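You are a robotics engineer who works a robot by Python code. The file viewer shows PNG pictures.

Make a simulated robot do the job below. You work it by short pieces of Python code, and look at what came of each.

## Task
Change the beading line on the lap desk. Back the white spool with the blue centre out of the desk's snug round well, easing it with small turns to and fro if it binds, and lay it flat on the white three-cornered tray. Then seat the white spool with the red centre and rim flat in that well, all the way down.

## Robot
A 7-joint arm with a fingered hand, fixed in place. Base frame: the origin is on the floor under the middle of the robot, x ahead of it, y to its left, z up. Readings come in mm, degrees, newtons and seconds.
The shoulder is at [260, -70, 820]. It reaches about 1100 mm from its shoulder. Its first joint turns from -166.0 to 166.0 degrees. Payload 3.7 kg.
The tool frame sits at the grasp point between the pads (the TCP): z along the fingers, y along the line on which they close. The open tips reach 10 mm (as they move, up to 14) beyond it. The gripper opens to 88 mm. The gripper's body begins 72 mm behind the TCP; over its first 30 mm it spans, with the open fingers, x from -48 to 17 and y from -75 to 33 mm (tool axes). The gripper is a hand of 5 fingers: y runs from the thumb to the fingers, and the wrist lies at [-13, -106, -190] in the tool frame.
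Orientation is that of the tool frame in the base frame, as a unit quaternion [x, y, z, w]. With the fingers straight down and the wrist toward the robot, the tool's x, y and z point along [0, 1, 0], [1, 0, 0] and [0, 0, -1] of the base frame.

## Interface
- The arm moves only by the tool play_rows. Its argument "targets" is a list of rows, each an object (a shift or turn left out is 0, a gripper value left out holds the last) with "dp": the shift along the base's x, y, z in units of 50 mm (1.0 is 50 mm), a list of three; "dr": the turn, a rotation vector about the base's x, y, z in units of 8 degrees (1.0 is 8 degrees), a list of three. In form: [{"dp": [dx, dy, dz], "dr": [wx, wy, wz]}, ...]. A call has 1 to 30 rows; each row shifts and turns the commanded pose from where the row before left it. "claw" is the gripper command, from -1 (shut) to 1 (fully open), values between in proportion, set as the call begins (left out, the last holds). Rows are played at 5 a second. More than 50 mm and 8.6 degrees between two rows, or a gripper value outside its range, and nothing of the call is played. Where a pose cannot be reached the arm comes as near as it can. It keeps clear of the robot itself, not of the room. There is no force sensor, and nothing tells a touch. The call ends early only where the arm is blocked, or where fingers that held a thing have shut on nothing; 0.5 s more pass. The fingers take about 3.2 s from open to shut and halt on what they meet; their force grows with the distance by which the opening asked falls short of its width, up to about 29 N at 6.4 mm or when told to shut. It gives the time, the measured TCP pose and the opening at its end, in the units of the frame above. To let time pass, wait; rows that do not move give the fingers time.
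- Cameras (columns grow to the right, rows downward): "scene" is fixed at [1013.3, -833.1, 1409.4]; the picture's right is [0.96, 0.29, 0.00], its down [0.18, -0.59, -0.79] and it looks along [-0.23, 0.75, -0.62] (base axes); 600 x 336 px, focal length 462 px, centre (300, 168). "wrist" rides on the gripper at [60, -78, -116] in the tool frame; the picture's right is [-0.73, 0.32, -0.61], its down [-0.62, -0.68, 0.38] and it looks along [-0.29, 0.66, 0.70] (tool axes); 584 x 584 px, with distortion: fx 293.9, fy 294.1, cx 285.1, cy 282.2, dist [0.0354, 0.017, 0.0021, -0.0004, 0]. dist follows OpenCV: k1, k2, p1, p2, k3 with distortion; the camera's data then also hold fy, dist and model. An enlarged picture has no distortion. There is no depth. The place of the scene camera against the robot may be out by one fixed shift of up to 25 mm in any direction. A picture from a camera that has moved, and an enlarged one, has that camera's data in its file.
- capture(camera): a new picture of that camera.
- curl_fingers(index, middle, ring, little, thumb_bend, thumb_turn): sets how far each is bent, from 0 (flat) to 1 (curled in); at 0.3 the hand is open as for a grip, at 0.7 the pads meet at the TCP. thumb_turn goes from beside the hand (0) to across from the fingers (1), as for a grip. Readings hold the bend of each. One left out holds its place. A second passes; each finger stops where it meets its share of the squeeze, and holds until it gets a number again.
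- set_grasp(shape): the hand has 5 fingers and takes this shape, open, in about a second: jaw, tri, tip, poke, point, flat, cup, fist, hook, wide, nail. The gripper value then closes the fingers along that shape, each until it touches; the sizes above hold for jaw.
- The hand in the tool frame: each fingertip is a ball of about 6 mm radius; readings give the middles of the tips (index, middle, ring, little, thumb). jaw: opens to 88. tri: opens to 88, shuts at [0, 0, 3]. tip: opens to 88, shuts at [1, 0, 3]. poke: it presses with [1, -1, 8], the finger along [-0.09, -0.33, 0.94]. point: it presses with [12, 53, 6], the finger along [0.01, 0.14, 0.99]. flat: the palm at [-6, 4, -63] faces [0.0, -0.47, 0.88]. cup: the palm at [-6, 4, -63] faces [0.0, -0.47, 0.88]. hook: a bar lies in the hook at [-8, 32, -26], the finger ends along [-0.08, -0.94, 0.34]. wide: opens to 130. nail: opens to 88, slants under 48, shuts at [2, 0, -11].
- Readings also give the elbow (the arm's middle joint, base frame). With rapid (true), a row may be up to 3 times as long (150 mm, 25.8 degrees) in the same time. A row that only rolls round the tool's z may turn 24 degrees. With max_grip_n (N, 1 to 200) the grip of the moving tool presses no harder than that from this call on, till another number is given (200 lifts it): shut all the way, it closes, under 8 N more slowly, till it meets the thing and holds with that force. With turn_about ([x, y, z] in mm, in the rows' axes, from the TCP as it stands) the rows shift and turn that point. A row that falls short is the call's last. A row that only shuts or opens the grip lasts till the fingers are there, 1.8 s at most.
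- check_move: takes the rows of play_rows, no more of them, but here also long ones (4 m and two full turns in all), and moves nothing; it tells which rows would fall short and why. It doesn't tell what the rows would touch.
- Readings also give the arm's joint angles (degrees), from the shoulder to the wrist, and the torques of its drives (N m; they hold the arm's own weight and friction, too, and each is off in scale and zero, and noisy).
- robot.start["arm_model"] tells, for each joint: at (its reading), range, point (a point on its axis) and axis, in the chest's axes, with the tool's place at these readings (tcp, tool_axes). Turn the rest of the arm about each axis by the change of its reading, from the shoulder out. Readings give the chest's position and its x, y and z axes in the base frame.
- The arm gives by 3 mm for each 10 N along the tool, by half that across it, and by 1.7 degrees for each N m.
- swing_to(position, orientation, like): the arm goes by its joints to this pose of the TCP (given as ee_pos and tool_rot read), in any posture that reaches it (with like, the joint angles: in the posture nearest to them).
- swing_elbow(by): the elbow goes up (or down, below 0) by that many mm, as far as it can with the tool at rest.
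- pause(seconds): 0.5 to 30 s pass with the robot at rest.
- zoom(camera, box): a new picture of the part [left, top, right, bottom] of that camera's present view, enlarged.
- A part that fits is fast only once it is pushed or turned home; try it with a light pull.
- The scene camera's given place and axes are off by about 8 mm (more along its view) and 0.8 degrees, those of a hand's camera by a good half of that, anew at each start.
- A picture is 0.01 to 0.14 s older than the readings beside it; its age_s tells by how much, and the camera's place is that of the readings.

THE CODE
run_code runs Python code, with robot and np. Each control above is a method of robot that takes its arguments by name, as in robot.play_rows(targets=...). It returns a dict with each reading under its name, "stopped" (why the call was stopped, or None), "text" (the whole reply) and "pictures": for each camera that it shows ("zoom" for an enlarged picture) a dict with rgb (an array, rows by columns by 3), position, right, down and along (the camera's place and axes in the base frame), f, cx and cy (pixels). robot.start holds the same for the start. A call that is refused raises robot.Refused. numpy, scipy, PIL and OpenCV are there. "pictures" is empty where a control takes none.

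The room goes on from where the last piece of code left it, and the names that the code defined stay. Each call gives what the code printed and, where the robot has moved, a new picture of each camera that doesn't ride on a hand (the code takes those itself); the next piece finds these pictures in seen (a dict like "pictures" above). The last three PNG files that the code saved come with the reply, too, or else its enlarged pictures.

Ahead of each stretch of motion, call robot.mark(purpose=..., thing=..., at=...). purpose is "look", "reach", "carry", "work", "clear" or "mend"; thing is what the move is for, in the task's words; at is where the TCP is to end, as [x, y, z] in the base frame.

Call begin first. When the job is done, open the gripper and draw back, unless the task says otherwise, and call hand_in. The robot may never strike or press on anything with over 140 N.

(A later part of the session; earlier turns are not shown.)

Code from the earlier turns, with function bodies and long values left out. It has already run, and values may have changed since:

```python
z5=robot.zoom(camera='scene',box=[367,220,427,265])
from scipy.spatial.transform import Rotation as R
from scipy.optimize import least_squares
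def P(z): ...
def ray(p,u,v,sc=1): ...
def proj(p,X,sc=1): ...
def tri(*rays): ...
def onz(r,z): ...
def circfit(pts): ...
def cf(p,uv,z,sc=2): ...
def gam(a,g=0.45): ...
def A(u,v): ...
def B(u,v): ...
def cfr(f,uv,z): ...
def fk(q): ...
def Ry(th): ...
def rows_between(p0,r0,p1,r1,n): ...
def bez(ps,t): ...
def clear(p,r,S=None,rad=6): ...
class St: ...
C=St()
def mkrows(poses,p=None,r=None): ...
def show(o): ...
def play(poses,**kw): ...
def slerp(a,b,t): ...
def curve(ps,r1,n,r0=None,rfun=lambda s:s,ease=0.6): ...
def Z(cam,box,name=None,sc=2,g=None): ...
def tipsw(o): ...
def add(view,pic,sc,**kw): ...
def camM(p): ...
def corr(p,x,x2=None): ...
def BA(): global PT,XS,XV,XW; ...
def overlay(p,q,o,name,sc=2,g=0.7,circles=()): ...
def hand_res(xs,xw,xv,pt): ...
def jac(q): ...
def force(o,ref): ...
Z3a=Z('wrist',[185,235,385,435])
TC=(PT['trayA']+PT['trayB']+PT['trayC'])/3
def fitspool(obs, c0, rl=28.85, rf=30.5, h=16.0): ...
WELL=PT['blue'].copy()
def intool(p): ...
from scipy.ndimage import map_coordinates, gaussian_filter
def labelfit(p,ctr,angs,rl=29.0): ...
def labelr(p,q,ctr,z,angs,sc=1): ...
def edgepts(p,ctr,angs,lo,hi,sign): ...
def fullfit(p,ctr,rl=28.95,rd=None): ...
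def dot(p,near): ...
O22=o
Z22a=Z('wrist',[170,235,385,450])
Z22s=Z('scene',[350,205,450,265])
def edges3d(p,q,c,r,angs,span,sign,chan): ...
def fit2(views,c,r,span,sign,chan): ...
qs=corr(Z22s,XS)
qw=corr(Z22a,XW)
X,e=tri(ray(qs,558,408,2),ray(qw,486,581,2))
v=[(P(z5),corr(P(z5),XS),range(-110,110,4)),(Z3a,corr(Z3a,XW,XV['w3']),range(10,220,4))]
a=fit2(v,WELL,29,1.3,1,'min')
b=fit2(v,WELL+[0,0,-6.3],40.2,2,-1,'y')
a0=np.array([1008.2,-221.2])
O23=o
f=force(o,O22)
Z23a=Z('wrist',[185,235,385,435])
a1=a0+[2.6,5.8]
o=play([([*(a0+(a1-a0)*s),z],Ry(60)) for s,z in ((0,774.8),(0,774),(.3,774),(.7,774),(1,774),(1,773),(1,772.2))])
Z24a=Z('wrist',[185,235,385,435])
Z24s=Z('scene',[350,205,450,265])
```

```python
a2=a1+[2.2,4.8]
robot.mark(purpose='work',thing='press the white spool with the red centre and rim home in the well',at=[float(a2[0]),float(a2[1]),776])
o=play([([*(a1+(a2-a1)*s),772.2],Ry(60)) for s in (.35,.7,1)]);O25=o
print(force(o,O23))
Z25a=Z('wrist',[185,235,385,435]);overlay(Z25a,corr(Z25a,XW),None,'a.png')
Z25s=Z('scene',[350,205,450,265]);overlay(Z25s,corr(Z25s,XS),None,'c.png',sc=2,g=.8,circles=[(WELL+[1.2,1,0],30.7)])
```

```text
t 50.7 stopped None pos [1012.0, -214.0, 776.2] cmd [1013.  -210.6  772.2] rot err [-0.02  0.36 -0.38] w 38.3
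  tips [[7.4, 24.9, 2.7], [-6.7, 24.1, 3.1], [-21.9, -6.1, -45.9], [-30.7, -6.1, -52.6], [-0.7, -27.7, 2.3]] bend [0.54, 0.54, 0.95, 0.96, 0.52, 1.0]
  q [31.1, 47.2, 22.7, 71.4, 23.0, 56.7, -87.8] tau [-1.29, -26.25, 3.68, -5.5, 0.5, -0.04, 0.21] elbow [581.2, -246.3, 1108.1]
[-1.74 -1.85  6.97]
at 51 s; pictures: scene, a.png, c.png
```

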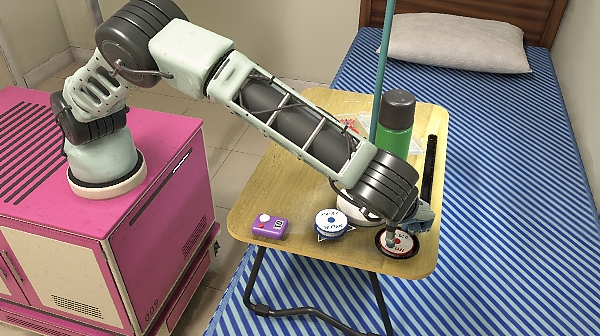

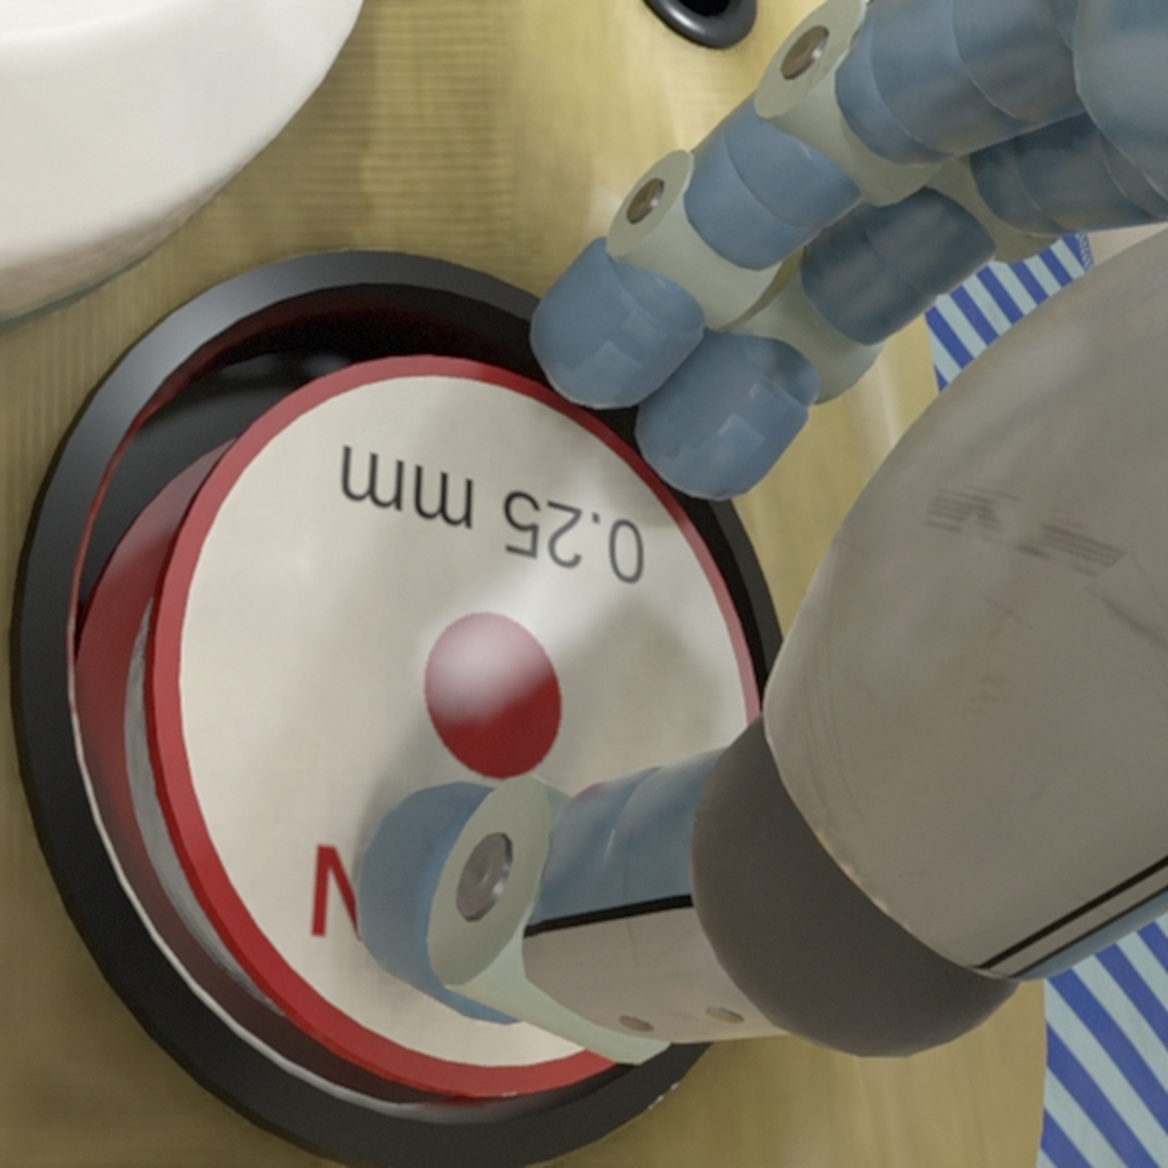

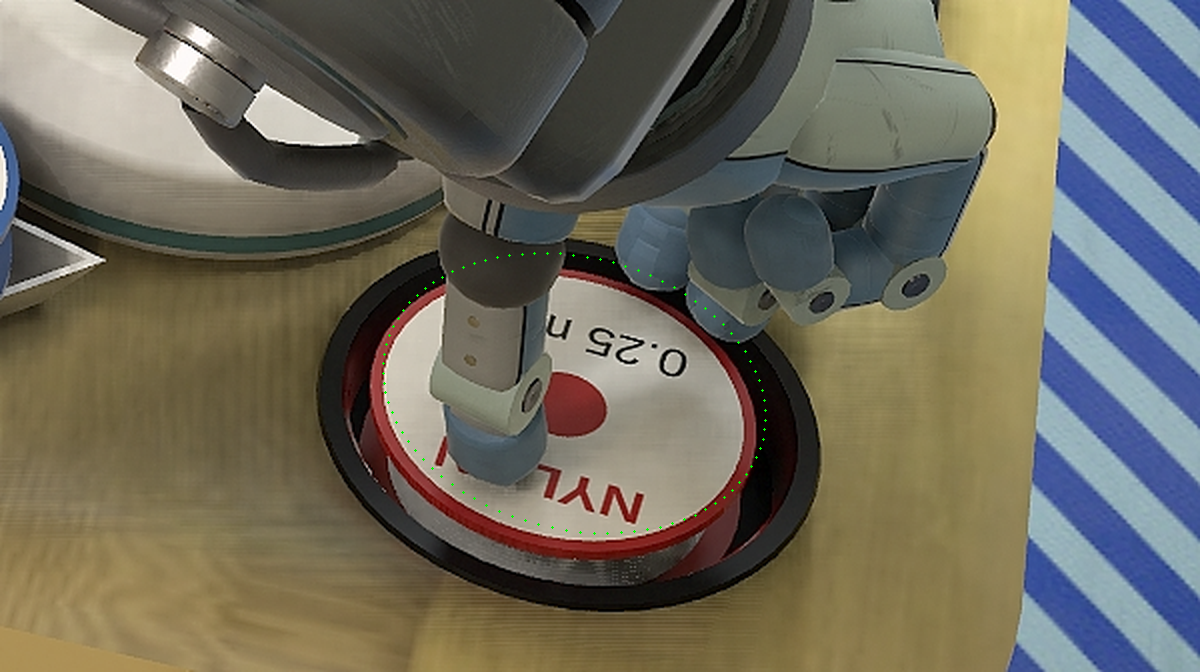

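```python
robot.mark(purpose='clear',thing='white spool with the red centre and rim',at=[900,-380,930])
o=play([([a2[0],a2[1],z],Ry(60)) for z in (773.2,774.5,777,782,790)]);O26=o
Z26a=Z('wrist',[170,245,385,460]);overlay(Z26a,corr(Z26a,XW),None,'a.png')
Z26s=Z('scene',[350,205,450,265]);overlay(Z26s,corr(Z26s,XS),None,'c.png',sc=2,g=.8,circles=[(WELL+[1.2,1,0],30.7)])
```

```text
t 52.6 stopped None pos [1012.1, -212.0, 791.4] cmd [1013.  -210.6  790. ] rot err [ 0.31  0.27 -0.13] w 33.6
  tips [[7.4, 24.9, 2.7], [-7.4, 24.0, 4.4], [-21.9, -6.1, -45.9], [-30.7, -6.1, -52.6], [0.0, -24.2, 3.6]] bend [0.54, 0.54, 0.95, 0.96, 0.56, 1.0]
  q [31.4, 46.4, 23.0, 71.0, 23.2, 57.8, -87.4] tau [0.37, -31.63, 4.13, -8.1, 0.83, 0.06, 0.21] elbow [578.7, -245.5, 1112.0]
at 53 s; pictures: scene, a.png, c.png
```

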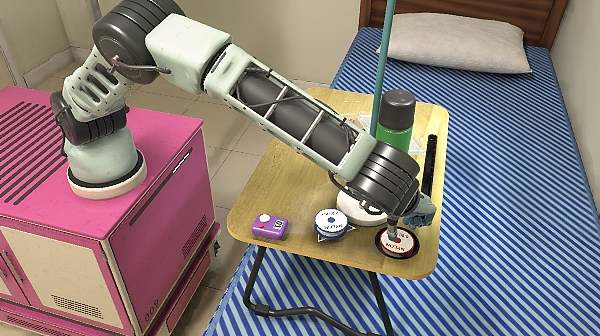

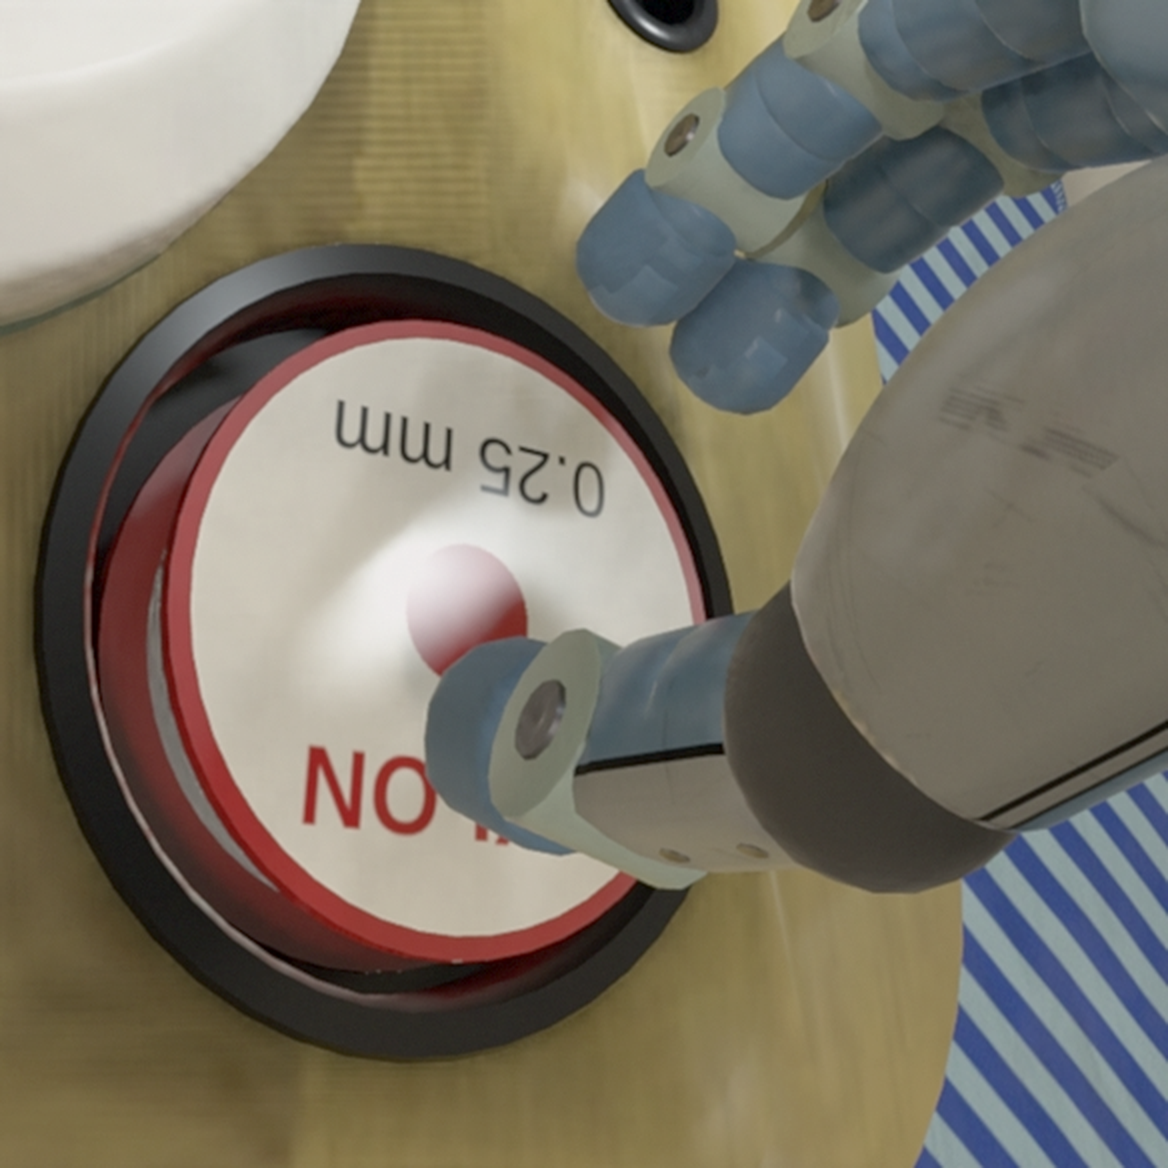

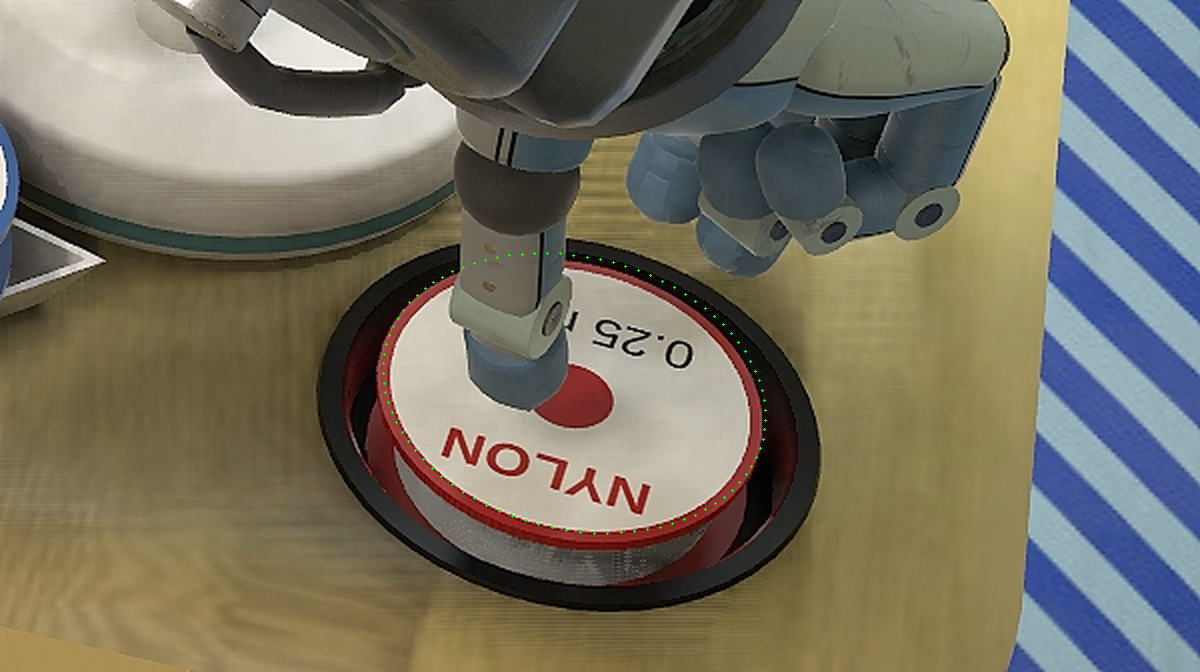

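```python
ret=curve([C.p,[1013,-215,850],[960,-330,900],[840,-400,950]],Ry(48),11,ease=0.5)
print(np.min([clear(p,r) for p,r in ret],0))
robot.mark(purpose='clear',thing='lap desk',at=[840,-400,950])
o=play(ret,claw=1);O27=o
Z27w=Z('wrist',[130,130,310,310],'a.png')
Z27s=Z('scene',[367,220,427,265]);Z27t=Z('scene',[300,200,360,245])
Z27o=Z('scene',[210,70,470,290],'b.png')
Z27c=Z('scene',[300,185,430,265],'c.png')
qw=corr(Z27w,XW)
v=[(Z27s,corr(Z27s,XS),range(0,360,4)),(Z26a,corr(Z26a,XW),range(0,220,4))]
print('red');a=fit2(v,WELL+[.3,-.8,0],29,1.5,1,'min');b=fit2(v,WELL+[1.2,1,-6.3],40.5,2,-1,'y');print(a-b)
v=[(Z27t,corr(Z27t,XS),range(0,360,4)),(Z27w,qw,range(0,360,4))]
print('blue on tray',TC);a=fit2(v,TC+[0.3,0.5,17.7],29,1.6,1,'min')
```

```text
[60.36 41.89 75.89]
t 55.2 stopped None pos [839.0, -401.7, 952.0] cmd [ 840. -400.  950.] rot err [0.08 0.21 0.06] w 81.6
  tips [[6.6, 47.2, 2.7], [-6.9, 49.9, 3.7], [-21.9, -6.1, -45.9], [-30.7, -6.1, -52.6], [-0.4, -50.5, 1.2]] bend [0.31, 0.3, 0.95, 0.96, 0.35, 0.98]
  q [52.5, 29.2, 21.0, 77.2, 28.0, 72.3, -90.4] tau [-0.17, -25.26, 2.94, -8.84, 0.82, 0.18, 0.29] elbow [429.6, -268.2, 1208.3]
red
  c [1008.17 -217.87  768.95] tilt [-0.02  0.4 ] r 28.88 n 145 med 0.071
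  c [1008.57 -216.05  762.17] tilt [0.43 0.28] r 40.81 n 137 med 0.089
[-0.39 -1.82  6.78]
blue on tray [ 885.16 -223.65  772.59]
  c [ 885.28 -223.83  791.44] tilt [0.08 0.36] r 28.89 n 140 med 0.046
at 60 s; pictures: scene, a.png, b.png, c.png
```

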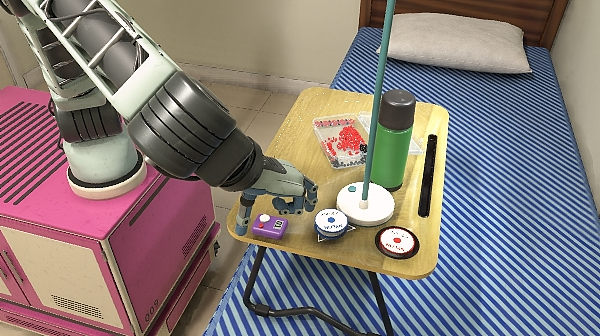

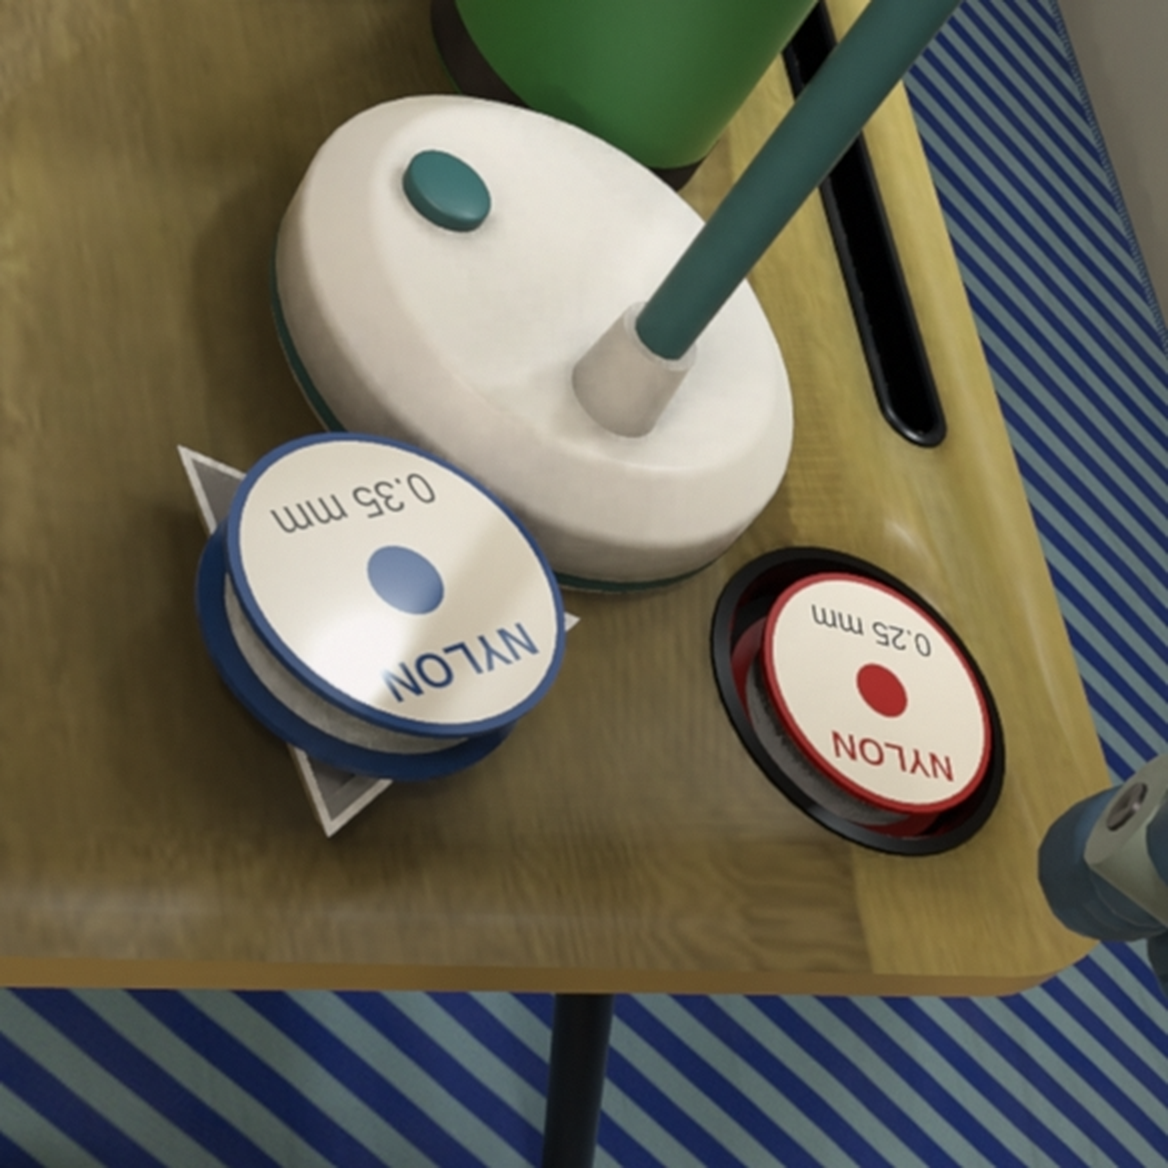

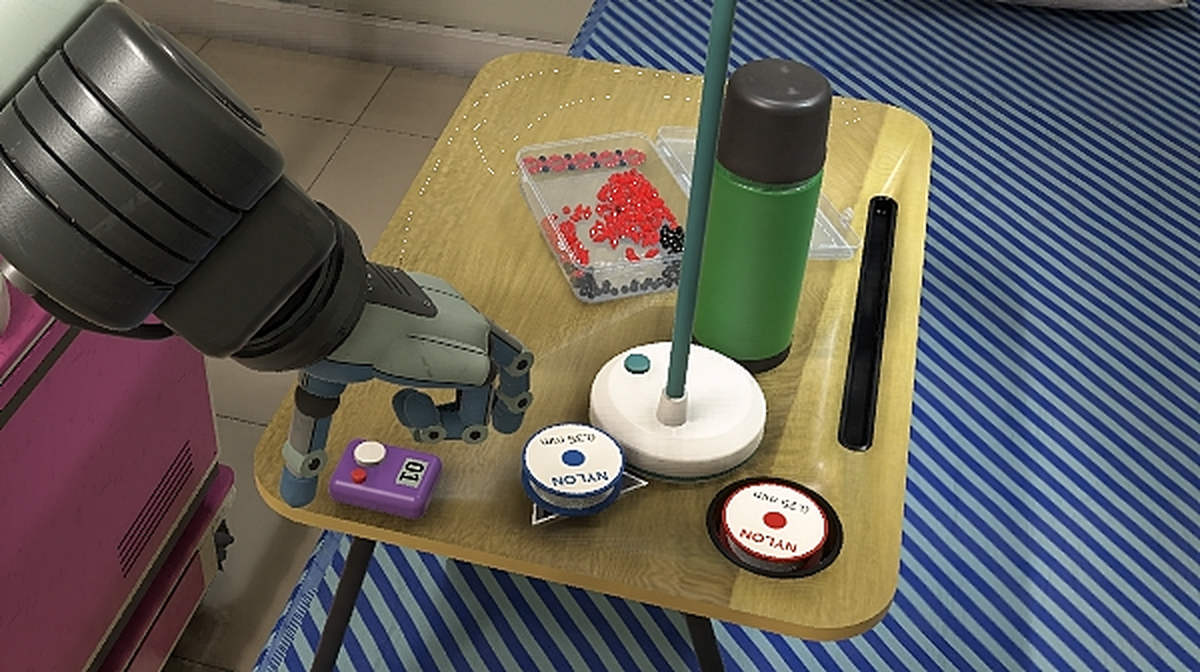

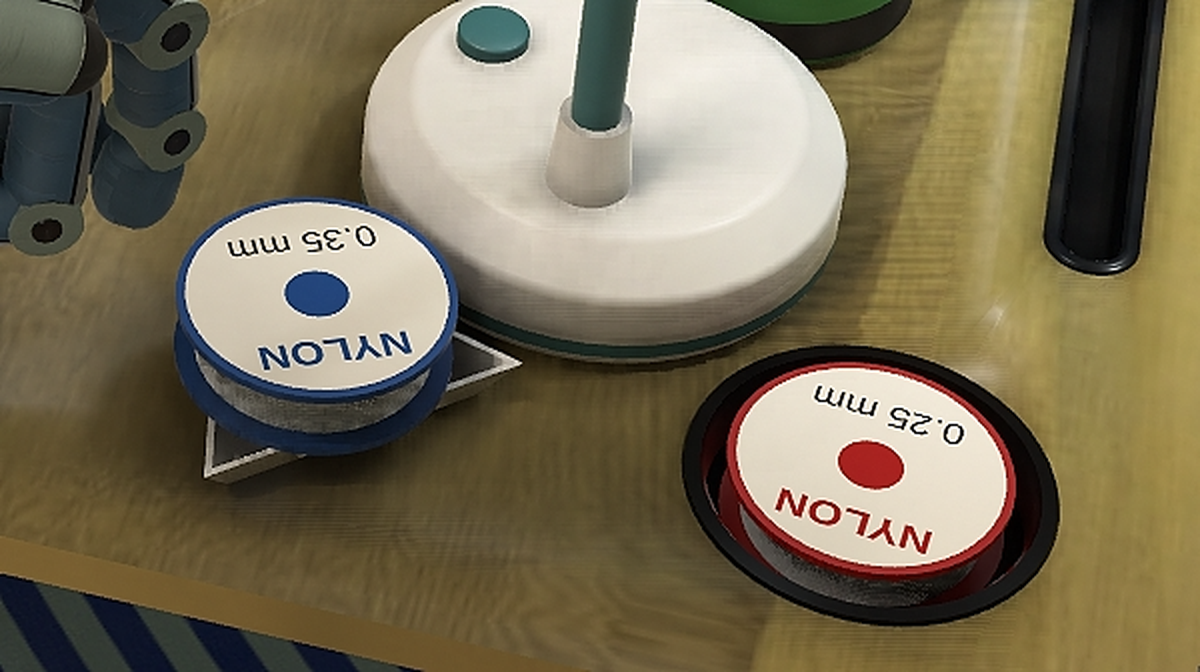

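Request:
hand_in()

```text
Handed in.
```

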